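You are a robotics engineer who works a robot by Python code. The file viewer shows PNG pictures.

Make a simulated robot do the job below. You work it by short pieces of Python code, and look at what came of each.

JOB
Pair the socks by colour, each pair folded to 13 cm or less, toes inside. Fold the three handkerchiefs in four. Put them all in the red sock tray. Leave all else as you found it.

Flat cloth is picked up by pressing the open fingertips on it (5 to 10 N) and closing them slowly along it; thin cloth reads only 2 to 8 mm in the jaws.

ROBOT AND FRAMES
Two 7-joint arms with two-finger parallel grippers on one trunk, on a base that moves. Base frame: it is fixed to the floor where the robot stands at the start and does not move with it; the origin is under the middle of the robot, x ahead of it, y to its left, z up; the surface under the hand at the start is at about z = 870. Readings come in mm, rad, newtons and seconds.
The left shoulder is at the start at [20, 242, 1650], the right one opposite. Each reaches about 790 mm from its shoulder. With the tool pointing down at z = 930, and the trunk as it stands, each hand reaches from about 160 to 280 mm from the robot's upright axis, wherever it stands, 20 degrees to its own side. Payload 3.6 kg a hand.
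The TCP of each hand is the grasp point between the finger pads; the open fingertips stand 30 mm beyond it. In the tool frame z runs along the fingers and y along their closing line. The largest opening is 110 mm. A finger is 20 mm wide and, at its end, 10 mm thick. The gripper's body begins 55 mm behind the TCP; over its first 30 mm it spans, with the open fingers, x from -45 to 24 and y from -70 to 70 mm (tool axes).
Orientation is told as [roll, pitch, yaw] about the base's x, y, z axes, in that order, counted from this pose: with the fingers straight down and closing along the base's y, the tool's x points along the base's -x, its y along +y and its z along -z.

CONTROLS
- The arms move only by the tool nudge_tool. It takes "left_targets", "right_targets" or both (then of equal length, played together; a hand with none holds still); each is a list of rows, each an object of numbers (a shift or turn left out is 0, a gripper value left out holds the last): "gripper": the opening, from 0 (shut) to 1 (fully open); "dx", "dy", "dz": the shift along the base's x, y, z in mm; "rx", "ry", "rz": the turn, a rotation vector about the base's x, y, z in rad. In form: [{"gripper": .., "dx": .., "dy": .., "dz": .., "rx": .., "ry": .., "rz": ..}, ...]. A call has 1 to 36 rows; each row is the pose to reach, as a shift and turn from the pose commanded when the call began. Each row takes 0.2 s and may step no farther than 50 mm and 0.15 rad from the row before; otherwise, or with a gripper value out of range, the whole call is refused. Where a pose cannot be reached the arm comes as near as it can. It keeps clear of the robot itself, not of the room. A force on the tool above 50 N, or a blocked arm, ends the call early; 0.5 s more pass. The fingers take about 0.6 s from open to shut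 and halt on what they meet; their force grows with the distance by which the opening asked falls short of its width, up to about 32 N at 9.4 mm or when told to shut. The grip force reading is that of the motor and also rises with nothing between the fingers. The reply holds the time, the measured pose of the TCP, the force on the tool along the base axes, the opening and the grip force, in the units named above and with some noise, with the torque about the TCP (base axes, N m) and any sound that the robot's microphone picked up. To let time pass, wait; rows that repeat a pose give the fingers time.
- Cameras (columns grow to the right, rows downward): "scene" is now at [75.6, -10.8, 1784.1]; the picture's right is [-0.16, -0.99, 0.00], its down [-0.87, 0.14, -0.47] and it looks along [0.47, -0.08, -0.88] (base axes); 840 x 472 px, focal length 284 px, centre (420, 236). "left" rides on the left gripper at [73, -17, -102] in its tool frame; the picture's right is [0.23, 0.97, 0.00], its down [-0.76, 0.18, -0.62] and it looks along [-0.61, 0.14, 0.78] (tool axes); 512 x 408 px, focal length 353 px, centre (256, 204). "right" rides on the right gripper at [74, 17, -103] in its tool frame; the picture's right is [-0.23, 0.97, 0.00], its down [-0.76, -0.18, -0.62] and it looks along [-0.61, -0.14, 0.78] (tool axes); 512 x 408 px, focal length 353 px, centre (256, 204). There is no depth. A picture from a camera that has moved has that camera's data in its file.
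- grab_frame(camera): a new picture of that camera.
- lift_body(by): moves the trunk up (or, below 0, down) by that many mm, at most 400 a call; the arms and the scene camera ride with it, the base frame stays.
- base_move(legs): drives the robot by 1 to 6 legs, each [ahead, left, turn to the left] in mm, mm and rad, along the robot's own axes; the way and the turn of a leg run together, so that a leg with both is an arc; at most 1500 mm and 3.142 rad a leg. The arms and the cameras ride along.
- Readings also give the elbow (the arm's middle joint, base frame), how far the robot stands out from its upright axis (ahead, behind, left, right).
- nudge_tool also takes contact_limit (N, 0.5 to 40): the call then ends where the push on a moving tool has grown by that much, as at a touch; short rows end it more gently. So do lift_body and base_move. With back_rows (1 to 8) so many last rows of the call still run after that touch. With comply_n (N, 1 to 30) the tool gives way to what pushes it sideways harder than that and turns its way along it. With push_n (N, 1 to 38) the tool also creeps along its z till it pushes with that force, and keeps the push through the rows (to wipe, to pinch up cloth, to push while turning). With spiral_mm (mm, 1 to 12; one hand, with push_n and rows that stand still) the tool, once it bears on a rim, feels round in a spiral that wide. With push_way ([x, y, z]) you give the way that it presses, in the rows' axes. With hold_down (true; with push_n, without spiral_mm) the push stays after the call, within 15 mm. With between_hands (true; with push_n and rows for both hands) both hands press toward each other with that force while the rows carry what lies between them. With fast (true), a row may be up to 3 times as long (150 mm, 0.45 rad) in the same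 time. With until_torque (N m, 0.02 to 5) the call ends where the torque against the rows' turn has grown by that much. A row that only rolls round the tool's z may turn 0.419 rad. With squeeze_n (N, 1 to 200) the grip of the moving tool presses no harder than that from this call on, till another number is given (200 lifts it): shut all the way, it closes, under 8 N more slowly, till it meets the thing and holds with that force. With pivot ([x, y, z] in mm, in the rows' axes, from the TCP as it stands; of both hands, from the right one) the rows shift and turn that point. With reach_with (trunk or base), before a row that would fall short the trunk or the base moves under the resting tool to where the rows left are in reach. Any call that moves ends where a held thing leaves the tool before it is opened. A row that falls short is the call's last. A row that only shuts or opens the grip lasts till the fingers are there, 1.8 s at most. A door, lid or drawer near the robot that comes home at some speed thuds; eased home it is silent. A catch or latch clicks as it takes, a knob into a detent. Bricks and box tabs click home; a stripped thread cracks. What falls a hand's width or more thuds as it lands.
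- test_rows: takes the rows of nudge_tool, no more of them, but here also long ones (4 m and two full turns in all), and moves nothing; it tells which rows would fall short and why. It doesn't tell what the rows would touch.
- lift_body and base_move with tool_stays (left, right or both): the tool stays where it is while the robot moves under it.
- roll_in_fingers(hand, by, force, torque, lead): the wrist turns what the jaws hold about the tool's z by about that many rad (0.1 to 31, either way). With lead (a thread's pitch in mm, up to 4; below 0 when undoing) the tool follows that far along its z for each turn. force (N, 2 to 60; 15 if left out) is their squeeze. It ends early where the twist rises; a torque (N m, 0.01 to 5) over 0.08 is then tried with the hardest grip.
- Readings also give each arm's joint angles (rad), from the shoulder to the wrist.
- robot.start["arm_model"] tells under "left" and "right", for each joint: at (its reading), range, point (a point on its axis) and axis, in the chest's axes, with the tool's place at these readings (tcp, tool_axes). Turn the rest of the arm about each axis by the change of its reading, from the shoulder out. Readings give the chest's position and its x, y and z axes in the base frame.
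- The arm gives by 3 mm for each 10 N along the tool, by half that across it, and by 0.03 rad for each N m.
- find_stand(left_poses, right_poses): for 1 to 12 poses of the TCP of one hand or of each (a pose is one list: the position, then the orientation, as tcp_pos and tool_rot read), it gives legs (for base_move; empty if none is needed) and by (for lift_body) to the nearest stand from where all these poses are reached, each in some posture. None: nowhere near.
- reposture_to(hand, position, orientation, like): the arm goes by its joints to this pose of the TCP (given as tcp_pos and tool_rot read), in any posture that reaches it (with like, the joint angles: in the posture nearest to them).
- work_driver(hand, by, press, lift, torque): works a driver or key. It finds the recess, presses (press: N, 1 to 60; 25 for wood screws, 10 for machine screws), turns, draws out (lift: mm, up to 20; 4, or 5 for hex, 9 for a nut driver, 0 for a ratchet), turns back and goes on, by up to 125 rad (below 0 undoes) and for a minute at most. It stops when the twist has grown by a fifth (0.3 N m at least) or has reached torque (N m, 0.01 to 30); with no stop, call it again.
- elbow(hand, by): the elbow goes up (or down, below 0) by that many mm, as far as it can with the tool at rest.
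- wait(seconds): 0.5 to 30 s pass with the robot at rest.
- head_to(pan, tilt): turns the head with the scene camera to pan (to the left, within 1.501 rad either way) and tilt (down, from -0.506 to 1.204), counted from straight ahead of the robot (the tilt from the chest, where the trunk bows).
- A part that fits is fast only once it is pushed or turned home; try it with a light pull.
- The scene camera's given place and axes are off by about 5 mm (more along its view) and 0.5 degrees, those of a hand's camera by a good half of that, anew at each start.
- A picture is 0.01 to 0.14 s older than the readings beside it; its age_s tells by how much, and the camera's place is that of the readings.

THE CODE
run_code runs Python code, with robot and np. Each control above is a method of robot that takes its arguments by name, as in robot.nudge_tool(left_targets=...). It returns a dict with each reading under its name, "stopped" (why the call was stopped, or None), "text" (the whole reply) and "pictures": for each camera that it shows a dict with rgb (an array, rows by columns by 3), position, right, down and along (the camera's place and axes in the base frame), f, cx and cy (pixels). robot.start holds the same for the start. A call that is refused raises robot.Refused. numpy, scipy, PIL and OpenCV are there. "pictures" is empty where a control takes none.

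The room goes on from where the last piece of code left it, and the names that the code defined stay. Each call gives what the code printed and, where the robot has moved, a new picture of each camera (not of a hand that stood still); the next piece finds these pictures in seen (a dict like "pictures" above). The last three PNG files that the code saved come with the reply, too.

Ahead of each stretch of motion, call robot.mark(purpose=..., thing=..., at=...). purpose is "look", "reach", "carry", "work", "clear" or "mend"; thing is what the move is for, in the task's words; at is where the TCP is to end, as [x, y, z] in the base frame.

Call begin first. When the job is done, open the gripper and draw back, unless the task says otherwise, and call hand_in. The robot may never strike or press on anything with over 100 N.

Request:
begin()

```text
The code runs in /workdir/runs/start0.
t: 0.0
left_tcp_pos: [381.5, 279.7, 1127.8]
left_tool_rot: [0.002, 0.003, 0.0]
left_force: [0.0, 0.0, 0.0]
left_ft_torque: [0.0, 0.0, 0.0]
left_gripper_width: 109.9
left_grasp_force: 0.1
left_joint angles: [0.176, -0.122, 0.278, 1.424, 0.447, -1.906, 0.36]
left_elbow: [101.9, 211.9, 1349.1]
right_tcp_pos: [385.6, -140.7, 1129.7]
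right_tool_rot: [0.003, 0.0, 0.002]
right_force: [0.0, 0.0, 0.0]
right_ft_torque: [0.0, 0.0, 0.0]
right_gripper_width: 109.9
right_grasp_force: 0.0
right_joint angles: [0.202, -0.026, -0.298, 1.365, 0.651, -1.904, 0.909]
right_elbow: [109.8, -225.0, 1350.0]
trunk travel left (down, up): [-763.0, 0.0]
robot x, y, heading: [-0.4, -0.7, 0.001]
stands out: [440.0, 270.0, 350.0, 300.0]
chest position: [0.2, 0.2, 1649.5]
chest axes: [[1.0, 0.0, 0.0007], [0.0, 1.0, 0.0], [-0.0007, 0.0, 1.0]]
head pan, tilt: [-0.164, 1.077]
at 0 s; pictures: scene, right, left
```

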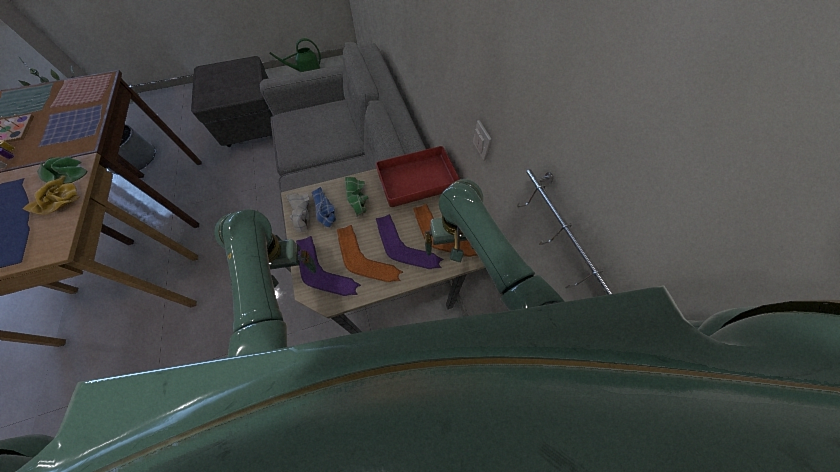

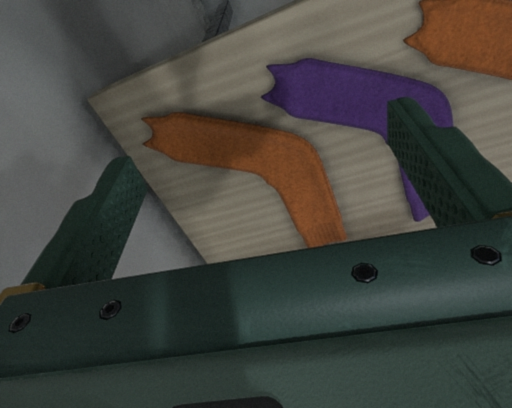

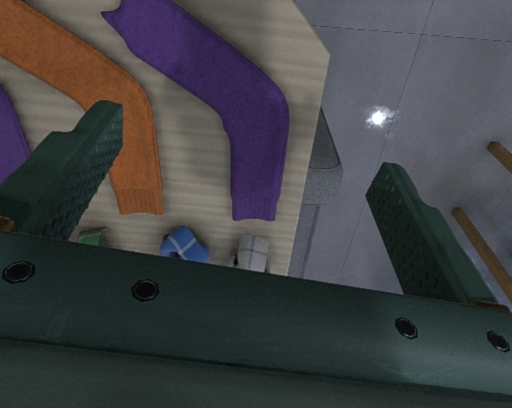

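```python
from PIL import Image
import cv2, json
print(robot.start.keys())
P=robot.start['pictures']
for k,v in P.items():
    print(k,{a:(b if a!='rgb' else b.shape) for a,b in v.items()})
def up(img,box=None,s=3,name='a.png',gain=1.0):
    a=img
    if box: a=a[box[1]:box[3],box[0]:box[2]]
    a=np.clip(a.astype(float)*gain,0,255).astype(np.uint8)
    a=cv2.resize(a,None,fx=s,fy=s,interpolation=cv2.INTER_CUBIC)
    Image.fromarray(a).save(name)
up(P['scene']['rgb'],(260,130,520,340),5,'a.png',1.5)
up(P['scene']['rgb'],(0,40,220,320),4,'b.png',1.5)
print(robot.start['arm_model'])
```

```text
dict_keys(['stopped', 'text', 't', 'left_tcp_pos', 'left_tool_rot', 'left_force', 'left_ft_torque', 'left_gripper_width', 'left_grasp_force', 'left_joint angles', 'left_elbow', 'right_tcp_pos', 'right_tool_rot', 'right_force', 'right_ft_torque', 'right_gripper_width', 'right_grasp_force', 'right_joint angles', 'right_elbow', 'trunk travel left (down, up)', 'robot x, y, heading', 'stands out', 'chest position', 'chest axes', 'head pan, tilt', 'pictures', 'arm_model'])
scene {'position': array([  75.6,  -10.8, 1784.1]), 'right': array([-1.628e-01, -9.867e-01,  1.000e-04]), 'down': array([-0.8687,  0.1433, -0.4741]), 'along': array([ 0.4678, -0.0773, -0.8804]), 'f': 283.6, 'cx': 420.0, 'cy': 236.0, 'age_s': 0.022, 'rgb': (472, 840, 3)}
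right {'position': array([ 312.2, -123.9, 1232.1]), 'right': array([0.2251, 0.9743, 0.0049]), 'down': array([ 0.7625, -0.1794,  0.6216]), 'along': array([ 0.6065, -0.1362, -0.7833]), 'f': 353.1, 'cx': 256.0, 'cy': 204.0, 'age_s': 0.039, 'rgb': (408, 512, 3)}
left {'position': array([ 307.4,  262.8, 1230.1]), 'right': array([-0.2289,  0.9735,  0.0041]), 'down': array([0.7641, 0.1771, 0.6203]), 'along': array([ 0.6031,  0.1452, -0.7844]), 'f': 353.1, 'cx': 256.0, 'cy': 204.0, 'age_s': 0.025, 'rgb': (408, 512, 3)}
{'left': {'at': [0.17663, -0.1213, 0.27681, 1.42349, 0.44698, -1.90503, 0.36024], 'range': [[-1.15192, 2.96706], [-0.40143, 2.56563], [-2.56563, 2.56563], [0.03491, 2.51327], [-2.86234, 2.86234], [-2.86234, 2.86234], [-3.00197, 3.00197]], 'point': [[19.5, 173.6, 0.3], [19.5, 241.7, 0.3], [35.9, 230.3, -91.2], [101.8, 211.8, -300.6], [192.0, 230.3, -330.2], [381.6, 279.3, -331.8], [381.3, 279.4, -386.8]], 'axis': [[0.0, -1.0, 0.0], [0.9844, 0.0, 0.176], [-0.1747, 0.121, 0.9772], [0.2486, -0.9548, 0.1627], [-0.968, -0.2506, 0.0083], [-0.3024, -0.8113, 0.5004], [0.0046, -0.0014, 1.0]], 'slides': [False, False, False, False, False, False, False], 'tcp': [380.7, 279.6, -521.8], 'tool_axes': [[-1.0, -0.0007, 0.0046], [-0.0007, 1.0, 0.0014], [-0.0046, 0.0014, -1.0]]}, 'right': {'at': [0.20211, -0.0267, -0.29845, 1.36502, 0.65048, -1.90503, 0.90932], 'range': [[-1.15192, 2.96706], [-0.40143, 2.56563], [-2.56563, 2.56563], [0.03491, 2.51327], [-2.86234, 2.86234], [-2.86234, 2.86234], [-3.00197, 3.00197]], 'point': [[19.5, -173.7, 0.3], [19.5, -241.8, 0.3], [38.3, -239.3, -91.4], [109.5, -224.8, -299.4], [197.7, -198.8, -329.0], [385.0, -141.4, -329.9], [384.9, -141.2, -384.9]], 'axis': [[0.0, -1.0, 0.0], [-0.9796, 0.0, -0.201], [0.2009, 0.0268, -0.9792], [0.2932, -0.9554,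 0.0341], [0.956, 0.2933, -0.0044], [0.6833, -0.5294, -0.5029], [-0.0013, 0.0035, -1.0]], 'slides': [False, False, False, False, False, False, False], 'tcp': [384.7, -140.7, -519.9], 'tool_axes': [[-1.0, -0.0011, 0.0013], [-0.0011, 1.0, 0.0035], [-0.0013, 0.0035, -1.0]]}}
at 0 s; pictures: a.png, b.png
```

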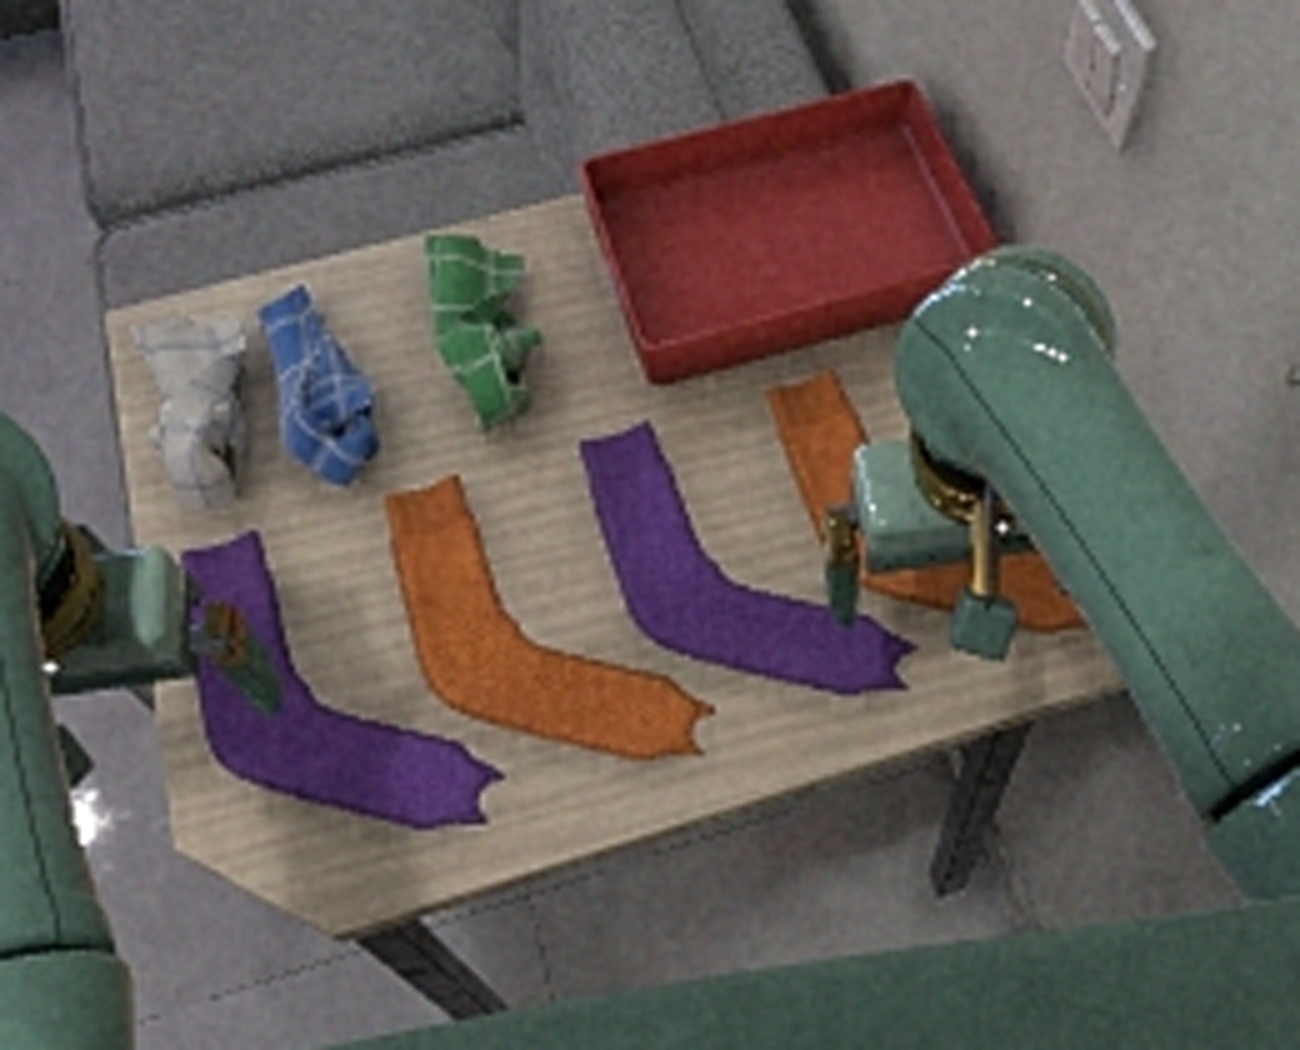

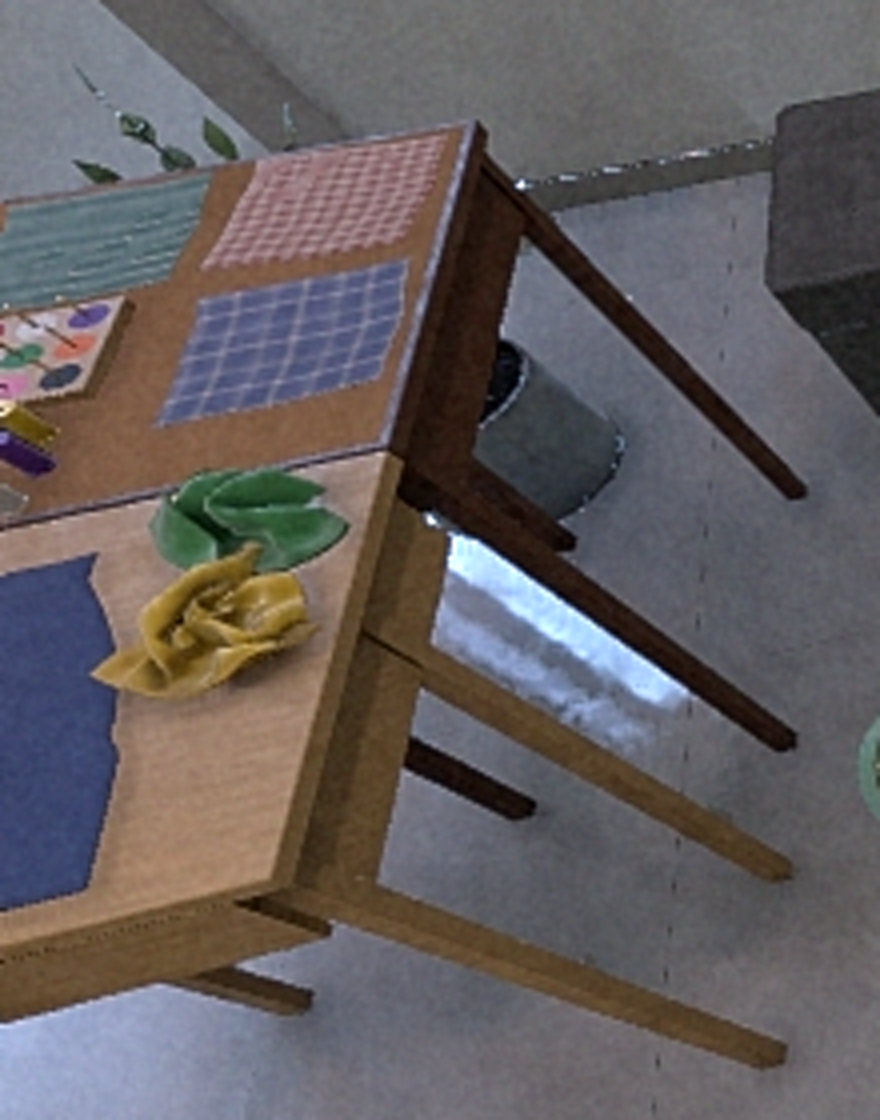

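```python
def ray(c,u,v):
    d=np.array(c['along'])+np.array(c['right'])*(u-c['cx'])/c['f']+np.array(c['down'])*(v-c['cy'])/c['f']
    return np.array(c['position'],float),d/np.linalg.norm(d)
def hit(c,u,v,z):
    o,d=ray(c,u,v); return o+d*(z-o[2])/d[2]
def proj(c,p):
    p=np.asarray(p,float)-c['position']
    zz=p@c['along']
    return np.stack([c['cx']+c['f']*(p@c['right'])/zz,c['cy']+c['f']*(p@c['down'])/zz],-1)
def tri(obs):
    A=np.zeros((3,3));b=np.zeros(3)
    for c,u,v in obs:
        o,d=ray(c,u,v);M=np.eye(3)-np.outer(d,d);A+=M;b+=M@o
    p=np.linalg.solve(A,b)
    return p,[np.round(np.linalg.norm(np.cross(p-ray(c,u,v)[0],ray(c,u,v)[1])),1) for c,u,v in obs]
def ortho(c,z,xr=(200,750),yr=(-400,400),s=1.6,name=None,gain=1.4,grid=50,rgb=None):
    # image: up=+x, left=+y
    H=int((xr[1]-xr[0])*s);W=int((yr[1]-yr[0])*s)
    X=xr[1]-(np.arange(H)+.5)/s;Y=yr[1]-(np.arange(W)+.5)/s
    XX,YY=np.meshgrid(X,Y,indexing='ij')
    pts=np.stack([XX,YY,np.full_like(XX,z)],-1)
    uv=proj(c,pts).astype(np.float32)
    beh=((pts-c['position'])@c['along'])<=0
    uv[beh]=-10
    im=cv2.remap(c['rgb'] if rgb is None else rgb,uv[...,0]-0.5,uv[...,1]-0.5,cv2.INTER_CUBIC)
    im=np.clip(im*float(gain),0,255).astype(np.uint8)
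    raw=im.copy()
    if grid:
        ov=im.copy()
        for x in range(int(np.ceil(xr[0]/grid))*grid,int(xr[1])+1,grid):
            r=int((xr[1]-x)*s);cv2.line(ov,(0,r),(W,r),(255,255,255),1)
        for y in range(int(np.ceil(yr[0]/grid))*grid,int(yr[1])+1,grid):
            q=int((yr[1]-y)*s);cv2.line(ov,(q,0),(q,H),(255,255,255),1)
        im=cv2.addWeighted(ov,.3,im,.7,0)
        for x in range(int(np.ceil(xr[0]/grid))*grid,int(xr[1])+1,grid):
            r=int((xr[1]-x)*s);cv2.putText(im,str(x),(2,r-2),0,.4,(255,255,0),1)
        for y in range(int(np.ceil(yr[0]/grid))*grid,int(yr[1])+1,grid):
            q=int((yr[1]-y)*s);cv2.putText(im,str(y),(q+2,12),0,.4,(255,255,0),1)
    if name: Image.fromarray(im).save(name)
    return im
ortho(P['scene'],870,name='a.png');ortho(P['left'],870,name='b.png');ortho(P['right'],870,name='c.png');
```

```text
at 0 s; pictures: a.png, b.png, c.png
```

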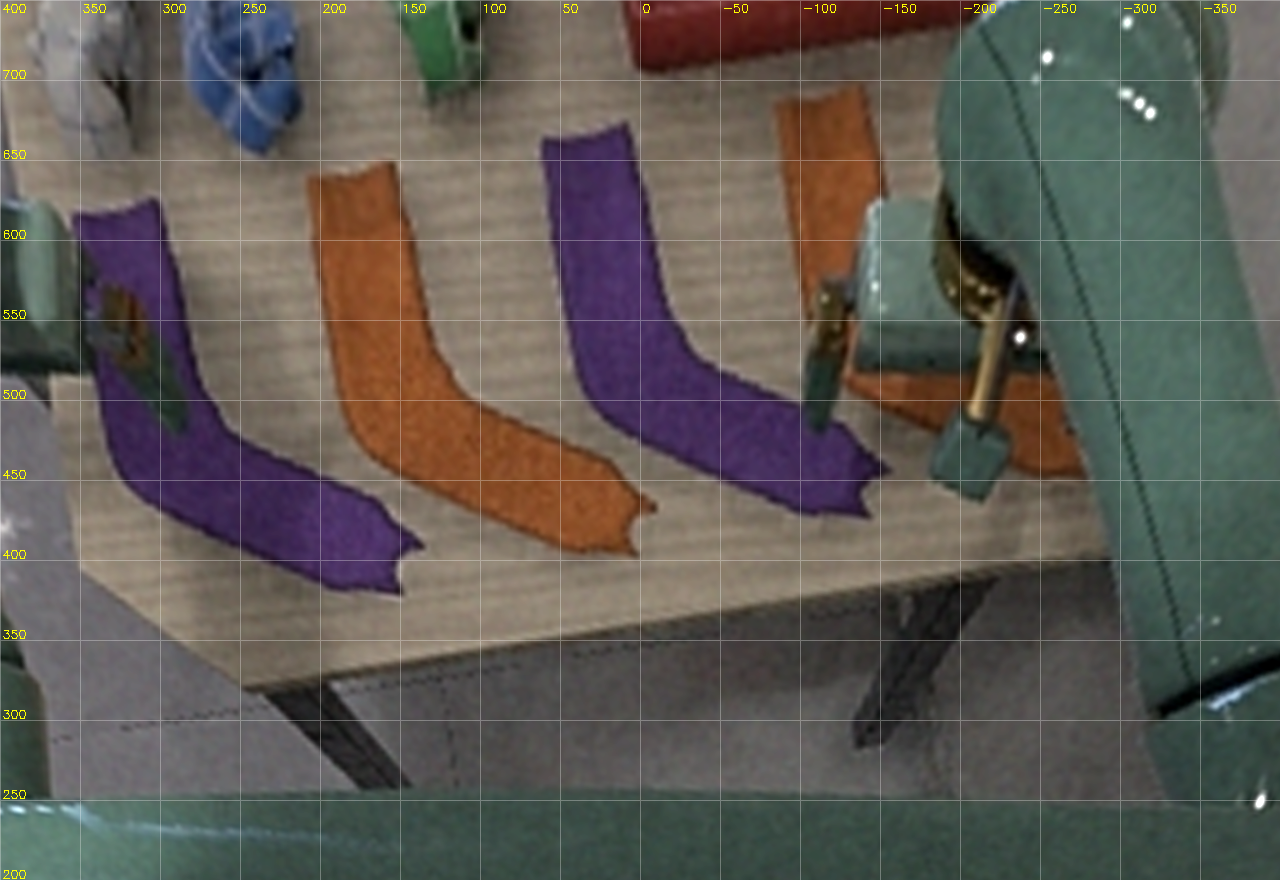

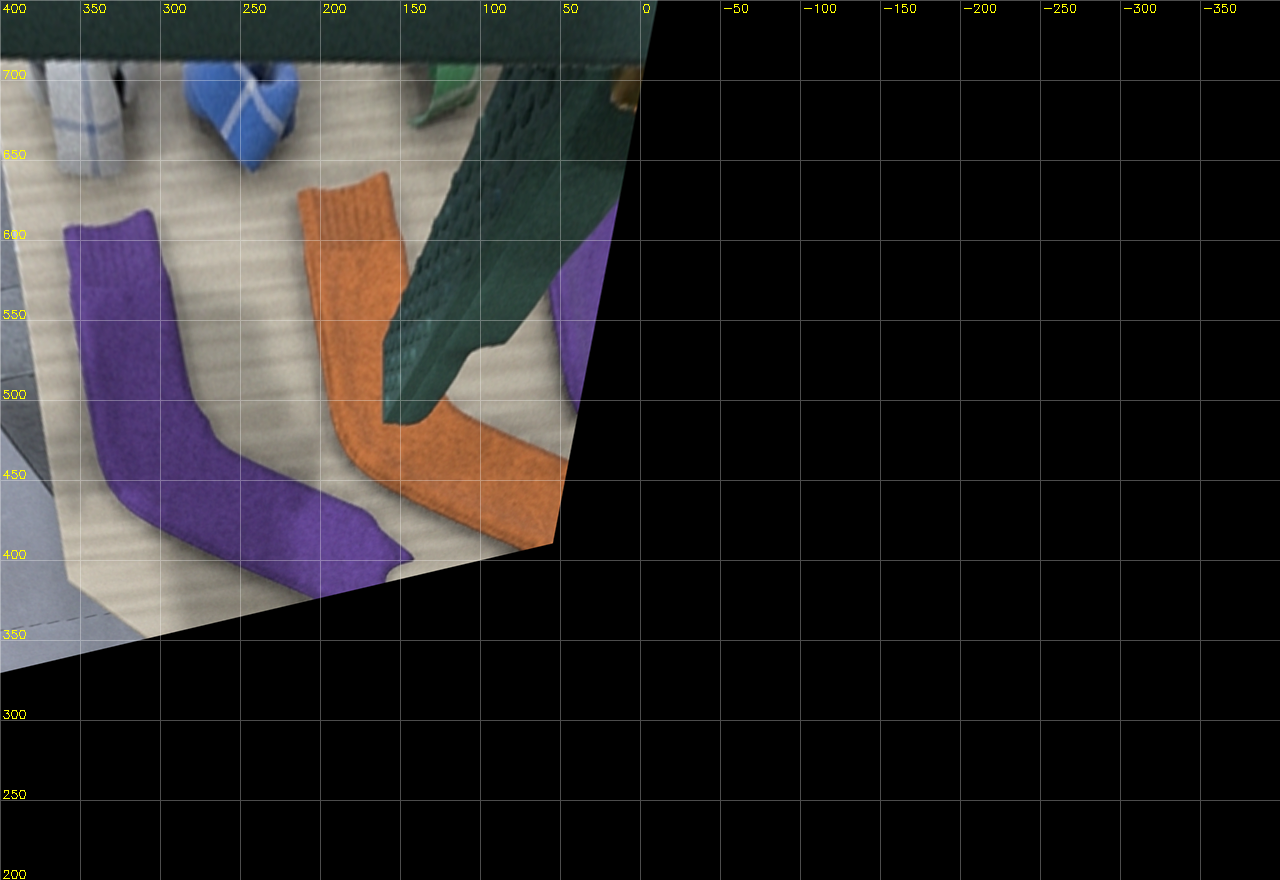

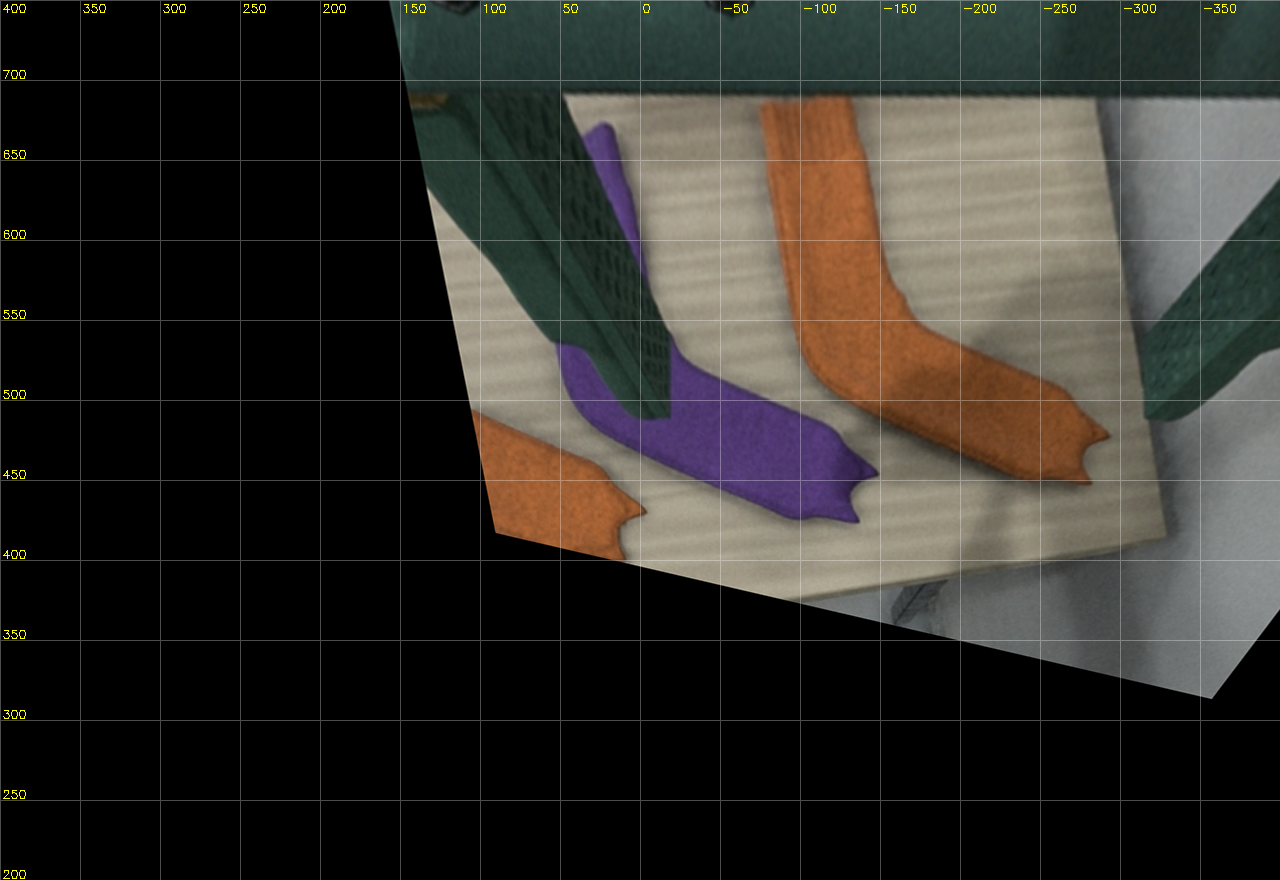

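```python
def grab(cam,n=6):
    fs=[]
    for i in range(n):
        r=robot.grab_frame(camera=cam); c=r['pictures'][cam]; fs.append(c['rgb'].astype(np.float32))
    c=dict(c); c['rgb']=np.clip(np.mean(fs,0)+.5,0,255).astype(np.uint8); return c
S=grab('scene',8)
S0=S
ortho(S,870,xr=(280,1000),yr=(-400,480),s=1.5,name='a.png');
ortho(S,870,xr=(600,900),yr=(50,430),s=3.3,name='b.png');
up(S['rgb'],None,2,'c.png',1.5)
print(robot.grab_frame(camera='scene')['text'])
```

```text
taken
at 0 s; pictures: a.png, b.png, c.png
```

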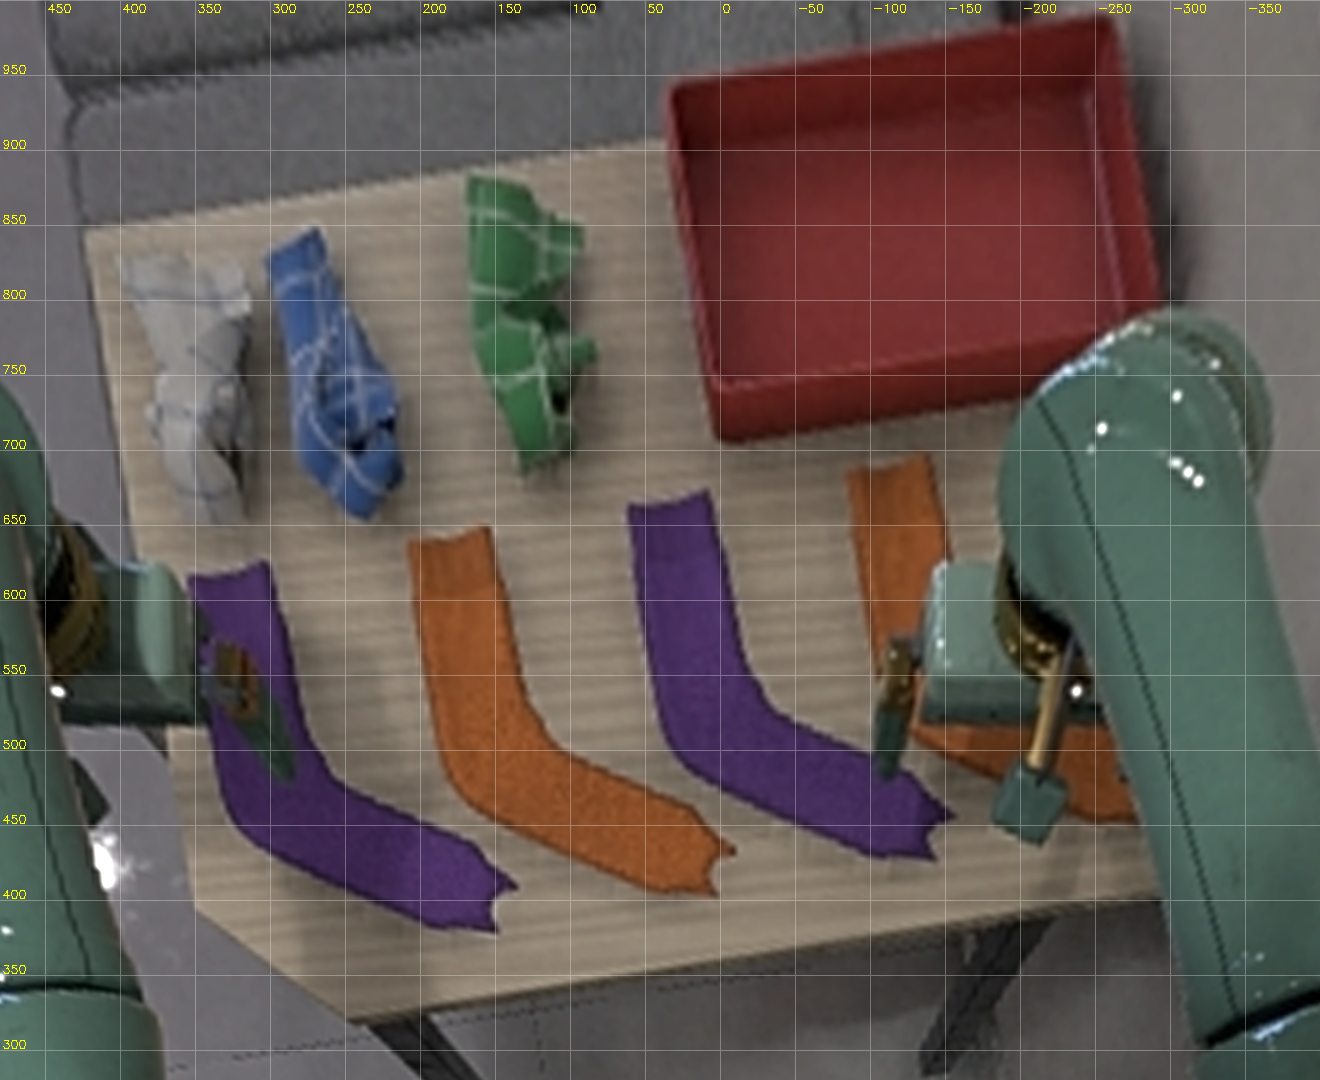

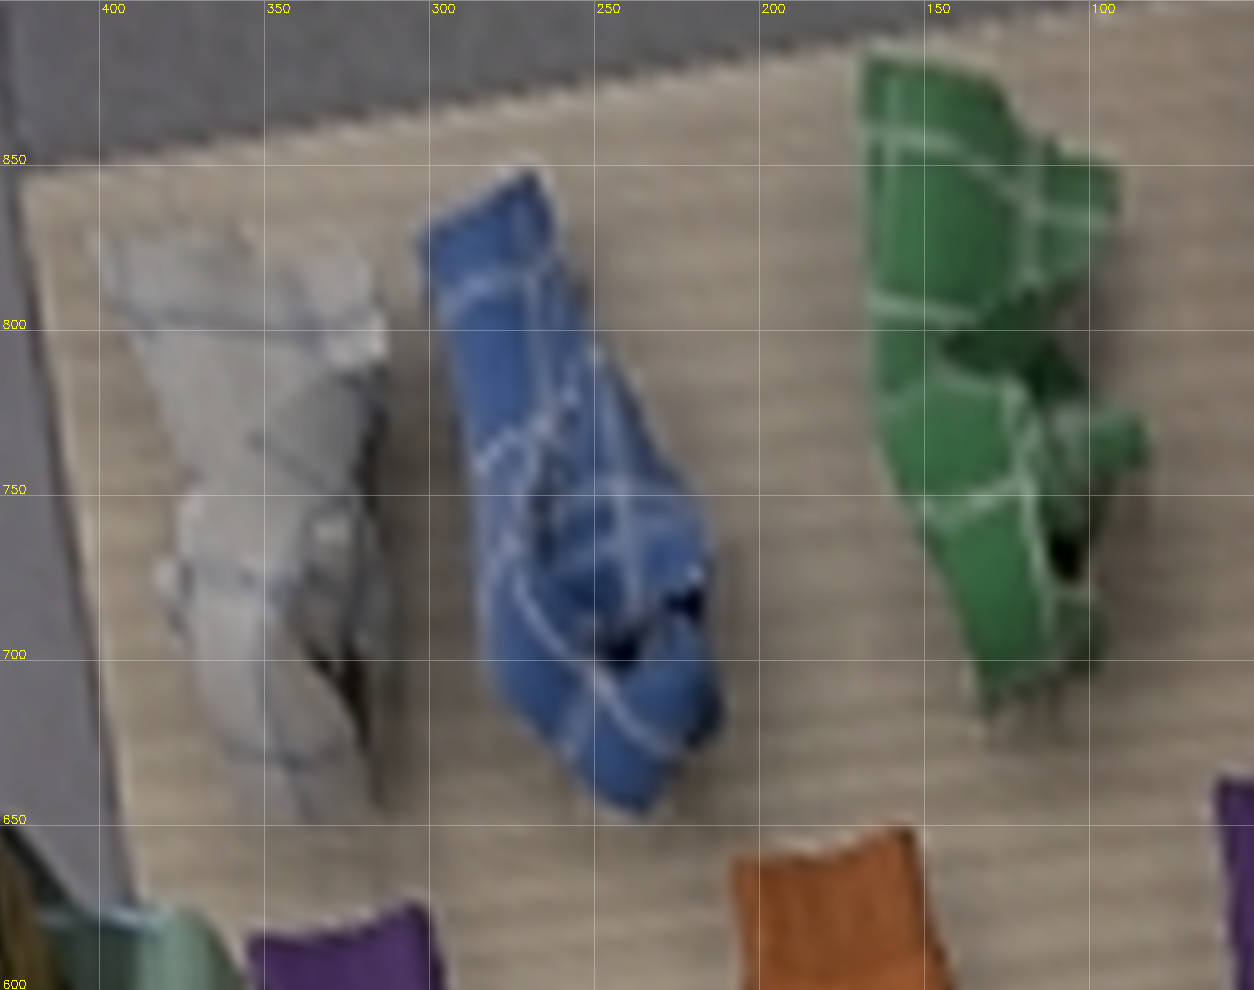

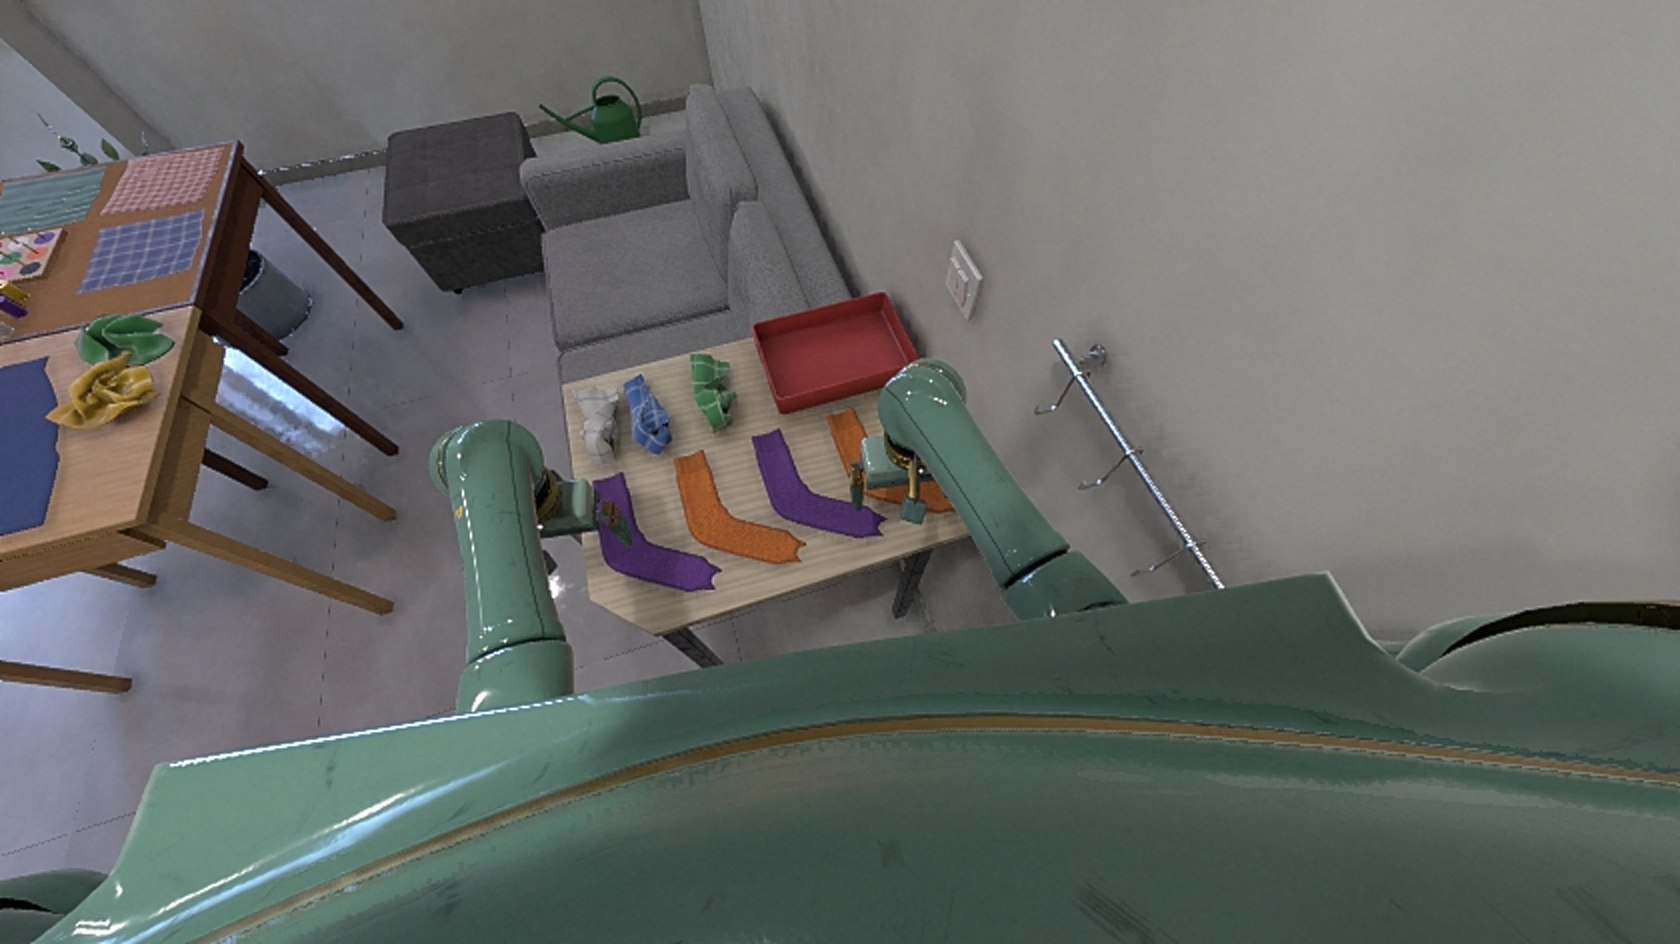

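```python
print('leg foot',hit(S,450,307,0))
print('wall floor', [hit(S,u,v,0).round() for u,v in [(357,52),(352,55)]])
for nm,pts in {'front':[(329,317),(485,268)],'left':[(295,299),(281,192)],'back':[(281,192),(376,169)]}.items():
    print(nm,[hit(S,u,v,870).round() for u,v in pts])
def fs(l=None,r=None):
    k={}
    if l:k['left_poses']=l
    if r:k['right_poses']=r
    o=robot.find_stand(**k); print(o['text'] if isinstance(o,dict) else o)
fs([[600,330,900,0,0,0.15],[400,170,900,0,0,0.15]],[[680,-110,900,0,0,0.15],[460,-260,900,0,0,0.15]])
fs([[820,350,900,0,0,0.15],[400,170,900,0,0,0.15]],[[850,-110,920,0,0,0.15],[460,-260,900,0,0,0.15]])
fs(None,[[850,-110,920,0,0,0.15]])
fs([[750,350,900,0,0,0.15]])
print(robot.test_rows(left_targets=[{'dx':200,'dz':-230}])['text'])
print(robot.test_rows(left_targets=[{'dx':400,'dz':-230}])['text'])
```

```text
leg foot [ 491.85109068 -271.16152673    0.        ]
wall floor [array([3401.,  142.,    0.]), array([3352.,  199.,    0.])]
front [array([320., 241., 870.]), array([ 401., -292.,  870.])]
left [array([397., 350., 870.]), array([849., 424., 870.])]
back [array([849., 424., 870.]), array([906.,  39., 870.])]
legs: [[75.0, 75.0, 0.0]]
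by: -600.0
legs: None
by: None
legs: [[225.0, 0.0, 0.0], [0.0, 0.0, 0.524]]
by: -400.0
legs: [[150.0, 0.0, 0.0], [0.0, 0.0, -0.262]]
by: -500.0
left hand would fall short: row 1 (row 1: the arm is stretched; short by 194.0 mm and 0.0 rad; the last pose is in reach with the trunk moved by -400.0 mm; with reach_with the robot looks for a place from which the rows are in reach)
left hand would fall short: row 1 (row 1: the arm is stretched; short by 349.0 mm and 0.0 rad; no clear posture reaches the last pose from here; it does with the base 300.0 mm ahead and 0.0 to the left and the trunk moved by -300.0; with reach_with the robot looks for a place from which the rows are in reach)
at 0 s; pictures: scene
```

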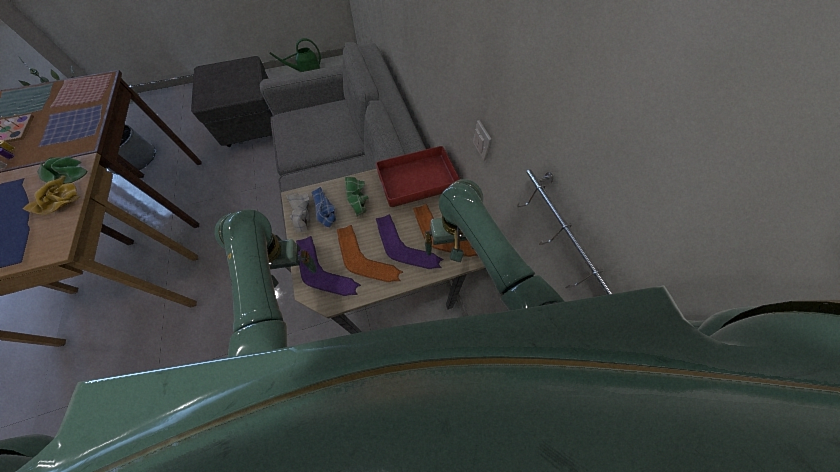

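```python
from scipy.spatial.transform import Rotation as Rot
TH=0.153
def T2B(a,b): return np.array([a*np.cos(TH)-b*np.sin(TH),a*np.sin(TH)+b*np.cos(TH)])
def B2T(x,y): return np.array([x*np.cos(TH)+y*np.sin(TH),-x*np.sin(TH)+y*np.cos(TH)])
import time
t0=time.time()
p0=np.array(robot.start['left_tcp_pos'])
for z in [930,850,700,550,400]:
    for x in [120,180,240,300,360]:
        o=robot.find_stand(left_poses=[[x,30,z,0,0,0]])
        print(z,x,o['legs'],o['by'],end=' | ')
    print()
print(time.time()-t0)
o=robot.test_rows(left_targets=[{'dx':-250,'dy':-250,'dz':-100}]);print(o)
```

```text
930 120 [[0.0, -75.0, 0.0]] -100.0 | 930 180 [] -200.0 | 930 240 [] -200.0 | 930 300 [] -200.0 | 930 360 [] -300.0 | 
850 120 [[0.0, -75.0, 0.0]] -200.0 | 850 180 [] -200.0 | 850 240 [] -300.0 | 850 300 [] -300.0 | 850 360 [] -400.0 | 
700 120 [[-75.0, 0.0, 0.0]] -400.0 | 700 180 [] -400.0 | 700 240 [] -400.0 | 700 300 [] -500.0 | 700 360 [] -500.0 | 
550 120 [[-75.0, -75.0, 0.0]] -500.0 | 550 180 [[-75.0, -75.0, 0.0]] -500.0 | 550 240 [] -600.0 | 550 300 [] -600.0 | 550 360 [] -600.0 | 
400 120 [[-150.0, -150.0, 0.0]] -600.0 | 400 180 [[-75.0, -150.0, 0.0]] -600.0 | 400 240 [[-75.0, 0.0, 0.0]] -700.0 | 400 300 [] -700.0 | 400 360 [] -700.0 | 
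3.394850492477417
{'stopped': None, 'text': "left hand would fall short: row 1 (row 1: the arm would meet the robot's body; short by 19.0 mm and 0.0 rad; the last pose is in reach with the trunk moved by -750.0 mm; with reach_with the robot looks for a place from which the rows are in reach)", 'left hand would fall short': "row 1 (row 1: the arm would meet the robot's body; short by 19.0 mm and 0.0 rad; the last pose is in reach with the trunk moved by -750.0 mm; with reach_with the robot looks for a place from which the rows are in reach)", 'pictures': {}}
at 0 s; pictures: scene
```

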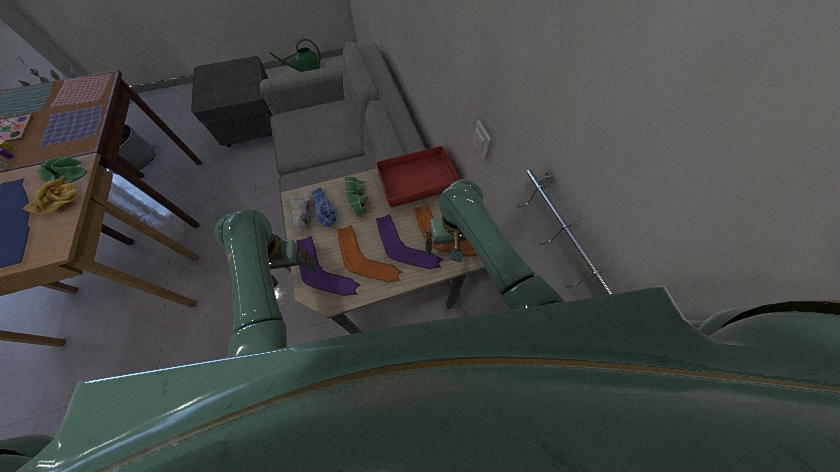

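```python
for z in [300,220,150]:
  for y in [0,120,240,330,400]:
    out=[]
    for x in [0,100,200,260,300,340,380,420]:
        o=robot.find_stand(left_poses=[[x,y,z,0,0,0]])
        out.append('%d:%s'%(x,('ok%d'%o['by']) if o['legs']==[] else ('--' if o['legs'] is None else str([int(q) for q in o['legs'][0][:2]]))))
    print(z,y,out)
```

```text
300 0 ['0:[-225, 225]', '100:[-150, -150]', '200:[-75, -150]', '260:[-75, -75]', '300:[0, -75]', '340:[0, -75]', '380:[0, 0]', '420:[75, -75]']
300 120 ['0:[-75, -150]', '100:[-150, -75]', '200:[0, -75]', '260:ok-700', '300:ok-700', '340:[0, -75]', '380:[0, 0]', '420:[75, -75]']
300 240 ['0:[-75, -75]', '100:ok-700', '200:ok-700', '260:ok-700', '300:ok-700', '340:ok-700', '380:[0, 0]', '420:[75, -75]']
300 330 ['0:[-75, 0]', '100:ok-700', '200:ok-700', '260:ok-700', '300:ok-700', '340:ok-700', '380:[0, 75]', '420:[0, 75]']
300 400 ['0:[0, 0]', '100:ok-700', '200:ok-700', '260:ok-700', '300:[0, 75]', '340:[0, 75]', '380:[0, 150]', '420:[0, 150]']
220 0 ['0:[-225, 225]', '100:[-150, -150]', '200:[-75, -150]', '260:[-75, -75]', '300:[0, -75]', '340:[0, -75]', '380:[75, -75]', '420:[75, -75]']
220 120 ['0:[-225, 375]', '100:[-75, -150]', '200:[-75, -75]', '260:[0, 0]', '300:[0, 0]', '340:[75, -75]', '380:[75, -75]', '420:[75, -75]']
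220 240 ['0:[-150, -75]', '100:[-75, -75]', '200:ok-700', '260:ok-700', '300:ok-700', '340:[75, -75]', '380:[75, -75]', '420:[75, -75]']
220 330 ['0:[-75, 0]', '100:ok-700', '200:ok-700', '260:ok-700', '300:ok-700', '340:ok-700', '380:[0, 75]', '420:[0, 75]']
220 400 ['0:[-150, 75]', '100:[-75, 75]', '200:[0, 75]', '260:[0, 75]', '300:[0, 75]', '340:[0, 75]', '380:[0, 150]', '420:[0, 150]']
150 0 ['0:--', '100:--', '200:--', '260:--', '300:--', '340:--', '380:--', '420:--']
150 120 ['0:--', '100:--', '200:--', '260:--', '300:--', '340:--', '380:--', '420:--']
150 240 ['0:--', '100:--', '200:--', '260:--', '300:--', '340:--', '380:--', '420:--']
150 330 ['0:--', '100:--', '200:--', '260:--', '300:--', '340:--', '380:--', '420:--']
150 400 ['0:--', '100:--', '200:--', '260:--', '300:--', '340:--', '380:--', '420:--']
at 0 s; pictures: scene
```

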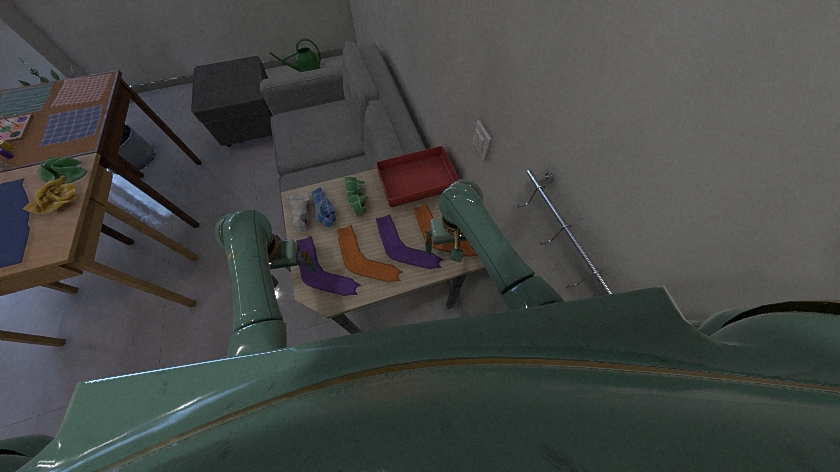

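```python
R0=np.diag([-1.,1.,-1.])
ST=dict(robot.start)
def upd(r):
    for k,v in r.items():
        if k!='pictures': ST[k]=v
    return r
def pos(h): return np.array(ST[h+'_tcp_pos'],float)
def rot(h): return Rot.from_euler('xyz',ST[h+'_tool_rot'])
def yawR(y,p=0,r=0): return Rot.from_euler('xyz',[r,p,y])
def show(r=None):
    s='t=%.1f stopped=%s\n'%(ST['t'],ST.get('stopped'))
    for h in ('left','right'):
        s+='%s p=%s r=%s F=%s w=%s g=%s elb=%s\n'%(h,ST[h+'_tcp_pos'],ST[h+'_tool_rot'],ST[h+'_force'],ST[h+'_gripper_width'],ST[h+'_grasp_force'],ST[h+'_elbow'])
    s+='base %s out %s chest %s'%(ST['robot x, y, heading'],ST['stands out'],ST['chest position'])
    print(s)
    if r is not None:
        for k in r:
            if k not in robot.start and k!='pictures': print('  ',k,':',r[k])
GR={'left':1.0,'right':1.0}
def W(p=None,R=None,g=None): return (None if p is None else np.array(p,float),R,g)
def fill(h,wps):
    p,R,g=pos(h),rot(h),GR[h]; out=[(p,R,g)]
    for a,b,c in wps:
        p=p if a is None else a; R=R if b is None else b; g=g if c is None else c/110.
        out.append((p,R,g))
    return out
def plan(L=None,R=None,v=35,w=0.13,ease=True,hold=0,minrows=1):
    # waypoints of both hands are passed together; v mm per row, w rad per row
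    H={h:fill(h,x) for h,x in (('left',L),('right',R)) if x}
    n=len(next(iter(H.values())))
    assert all(len(x)==n for x in H.values())
    vs=np.broadcast_to(v,(n-1,))
    d=[max(max(np.linalg.norm(x[i+1][0]-x[i][0])/vs[i],(x[i+1][1]*x[i][1].inv()).magnitude()/w,abs(x[i+1][2]-x[i][2])/0.35,1e-3) for x in H.values()) for i in range(n-1)]
    cum=np.r_[0,np.cumsum(d)];T=cum[-1]
    if ease and T>2:
        N=int(np.ceil(T+1)); st=np.ones(N); st[0]=st[-1]=0.5
    else:
        N=max(int(np.ceil(T)),minrows); st=np.ones(N)
    ts=np.cumsum(st)/st.sum()*T
    rows={}
    for h,x in H.items():
        rr=[]
        for t in ts:
            i=min(np.searchsorted(cum,t-1e-9,side='right')-1,n-2);f=np.clip((t-cum[i])/d[i],0,1)
            p=x[i][0]+(x[i+1][0]-x[i][0])*f
            Q=Rot.from_rotvec((x[i+1][1]*x[i][1].inv()).as_rotvec()*f)*x[i][1]
            g=x[i][2]+(x[i+1][2]-x[i][2])*f
            dp=p-x[0][0];rv=(Q*x[0][1].inv()).as_rotvec()
            rr.append(dict(dx=float(dp[0]),dy=float(dp[1]),dz=float(dp[2]),rx=float(rv[0]),ry=float(rv[1]),rz=float(rv[2]),gripper=float(np.clip(g,0,1))))
        rr+= [dict(rr[-1]) for _ in range(hold)]
        rows[h+'_targets']=rr
    return rows
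def run(rows,**k):
    r=upd(robot.nudge_tool(**rows,**k))
    for h in GR:
        if h+'_targets' in rows and 'gripper' in rows[h+'_targets'][-1]: GR[h]=rows[h+'_targets'][-1]['gripper']
    if r['stopped']: print('STOPPED:',r['stopped'])
    return r
def test(rows):
    t=robot.test_rows(**rows)['text']; return t
def go(L=None,R=None,v=35,w=0.13,ease=True,hold=0,check=True,minrows=1,**k):
    rows=plan(L,R,v,w,ease,hold,minrows)
    if check:
        t=test(rows)
        if 'short' in t: raise Exception(t)
    return run(rows,**k)
rows=plan([W([385,295,1120],yawR(-1.405),44)],[W([320,-20,1120],yawR(-0.46),44)])
print(len(rows['left_targets']),test(rows))
robot.mark(purpose='reach',thing='purple sock',at=[385,295,1120])
r=run(rows);show(r);print(r['text'])
```

```text
12 every row is in reach
t=2.8 stopped=None
left p=[385.2, 295.3, 1119.5] r=[-0.004, 0.005, -1.408] F=[0.0, 0.2, 0.0] w=44.2 g=0.1 elb=[99.1, 300.1, 1351.9]
right p=[320.2, -20.1, 1119.6] r=[-0.004, -0.005, -0.464] F=[-0.1, 0.2, 0.2] w=44.2 g=0.2 elb=[98.1, -202.1, 1349.0]
base [-0.4, -0.7, 0.001] out [450.0, 270.0, 390.0, 300.0] chest [0.2, 0.2, 1648.9]
   left joints allow a turn about the tool's z of : [2.443, -1.571]
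   right joints allow a turn about the tool's z of : [0.0, -5.236]
t: 2.8
left_tcp_pos: [385.2, 295.3, 1119.5]
left_tool_rot: [-0.004, 0.005, -1.408]
left_force: [0.0, 0.2, 0.0]
left_ft_torque: [-0.04, 0.01, 0.01]
left_gripper_width: 44.2
left_grasp_force: 0.1
left_joint angles: [0.166, 0.197, -0.084, 1.37, 0.789, -1.852, -0.778]
left_elbow: [99.1, 300.1, 1351.9]
right_tcp_pos: [320.2, -20.1, 1119.6]
right_tool_rot: [-0.004, -0.005, -0.464]
right_force: [-0.1, 0.2, 0.2]
right_ft_torque: [-0.03, -0.01, 0.0]
right_gripper_width: 44.2
right_grasp_force: 0.2
right_joint angles: [0.182, -0.068, -0.7, 1.354, 0.654, -1.866, 1.756]
right_elbow: [98.1, -202.1, 1349.0]
left joints allow a turn about the tool's z of: [2.443, -1.571]
right joints allow a turn about the tool's z of: [0.0, -5.236]
trunk travel left (down, up): [-763.0, 0.0]
robot x, y, heading: [-0.4, -0.7, 0.001]
stands out: [450.0, 270.0, 390.0, 300.0]
chest position: [0.2, 0.2, 1648.9]
chest axes: [[1.0, 0.0, 0.0007], [0.0, 1.0, -0.0002], [-0.0007, 0.0002, 1.0]]
head pan, tilt: [-0.164, 1.077]
at 3 s; pictures: scene, right, left
```

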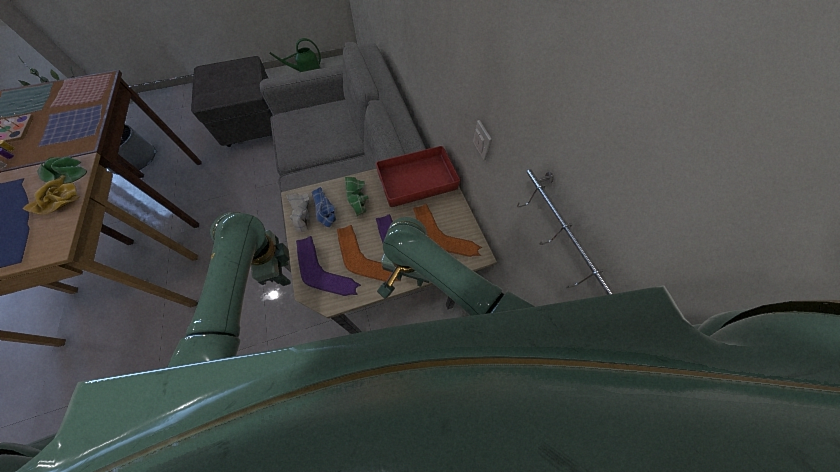

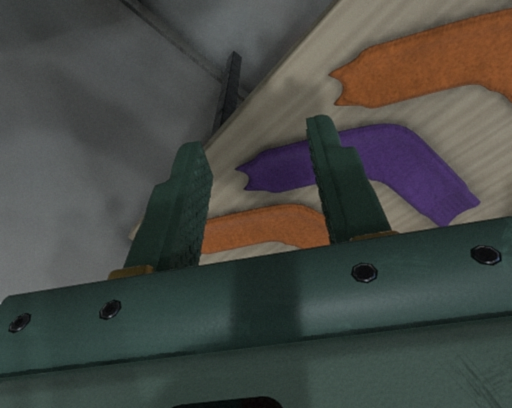

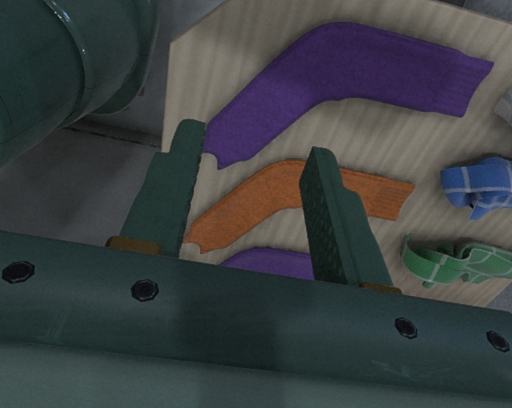

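```python
L1=grab('left');R1=grab('right');S1=grab('scene')
up(L1['rgb'],None,2.5,'a.png',2.0)
up(R1['rgb'],None,2.5,'b.png',1.6)
for z in (0,100,200):
    print(z,[ (hit(L1,u,v,z).round(),np.hypot(*hit(L1,u,v,z)[:2]).round()) for u,v in [(100,117),(125,110),(143,85),(153,50),(158,10)]])
print('wall',[B2T(*hit(R1,u,v,0)[:2]).round() for u,v in [(128,2),(180,42),(222,78)]],[B2T(*hit(L1,u,v,0)[:2]).round() for u,v in [(70,125),(160,148)]])
print('leg',B2T(*hit(R1,236,53,0)[:2]))
ortho(L1,870,xr=(280,900),yr=(-100,480),s=1.8,name='c.png');
```

```text
0 [(array([  32., -365.,    0.]), np.float64(367.0)), (array([ 112., -302.,    0.]), np.float64(323.0)), (array([ 155., -186.,    0.]), np.float64(242.0)), (array([162., -58.,   0.]), np.float64(172.0)), (array([151.,  64.,   0.]), np.float64(164.0))]
100 [(array([  58., -305.,  100.]), np.float64(311.0)), (array([ 132., -248.,  100.]), np.float64(281.0)), (array([ 171., -141.,  100.]), np.float64(221.0)), (array([178., -23., 100.]), np.float64(179.0)), (array([168.,  88., 100.]), np.float64(190.0))]
200 [(array([  85., -246.,  200.]), np.float64(260.0)), (array([ 152., -193.,  200.]), np.float64(246.0)), (array([188., -96., 200.]), np.float64(211.0)), (array([194.,  11., 200.]), np.float64(194.0)), (array([184., 113., 200.]), np.float64(216.0))]
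wall [array([ 100., -415.]), array([ 282., -406.]), array([ 456., -407.])] [array([-134., -426.]), array([ 201., -444.])]
leg [ 439.55587668 -311.55239295]
at 3 s; pictures: a.png, b.png, c.png
```

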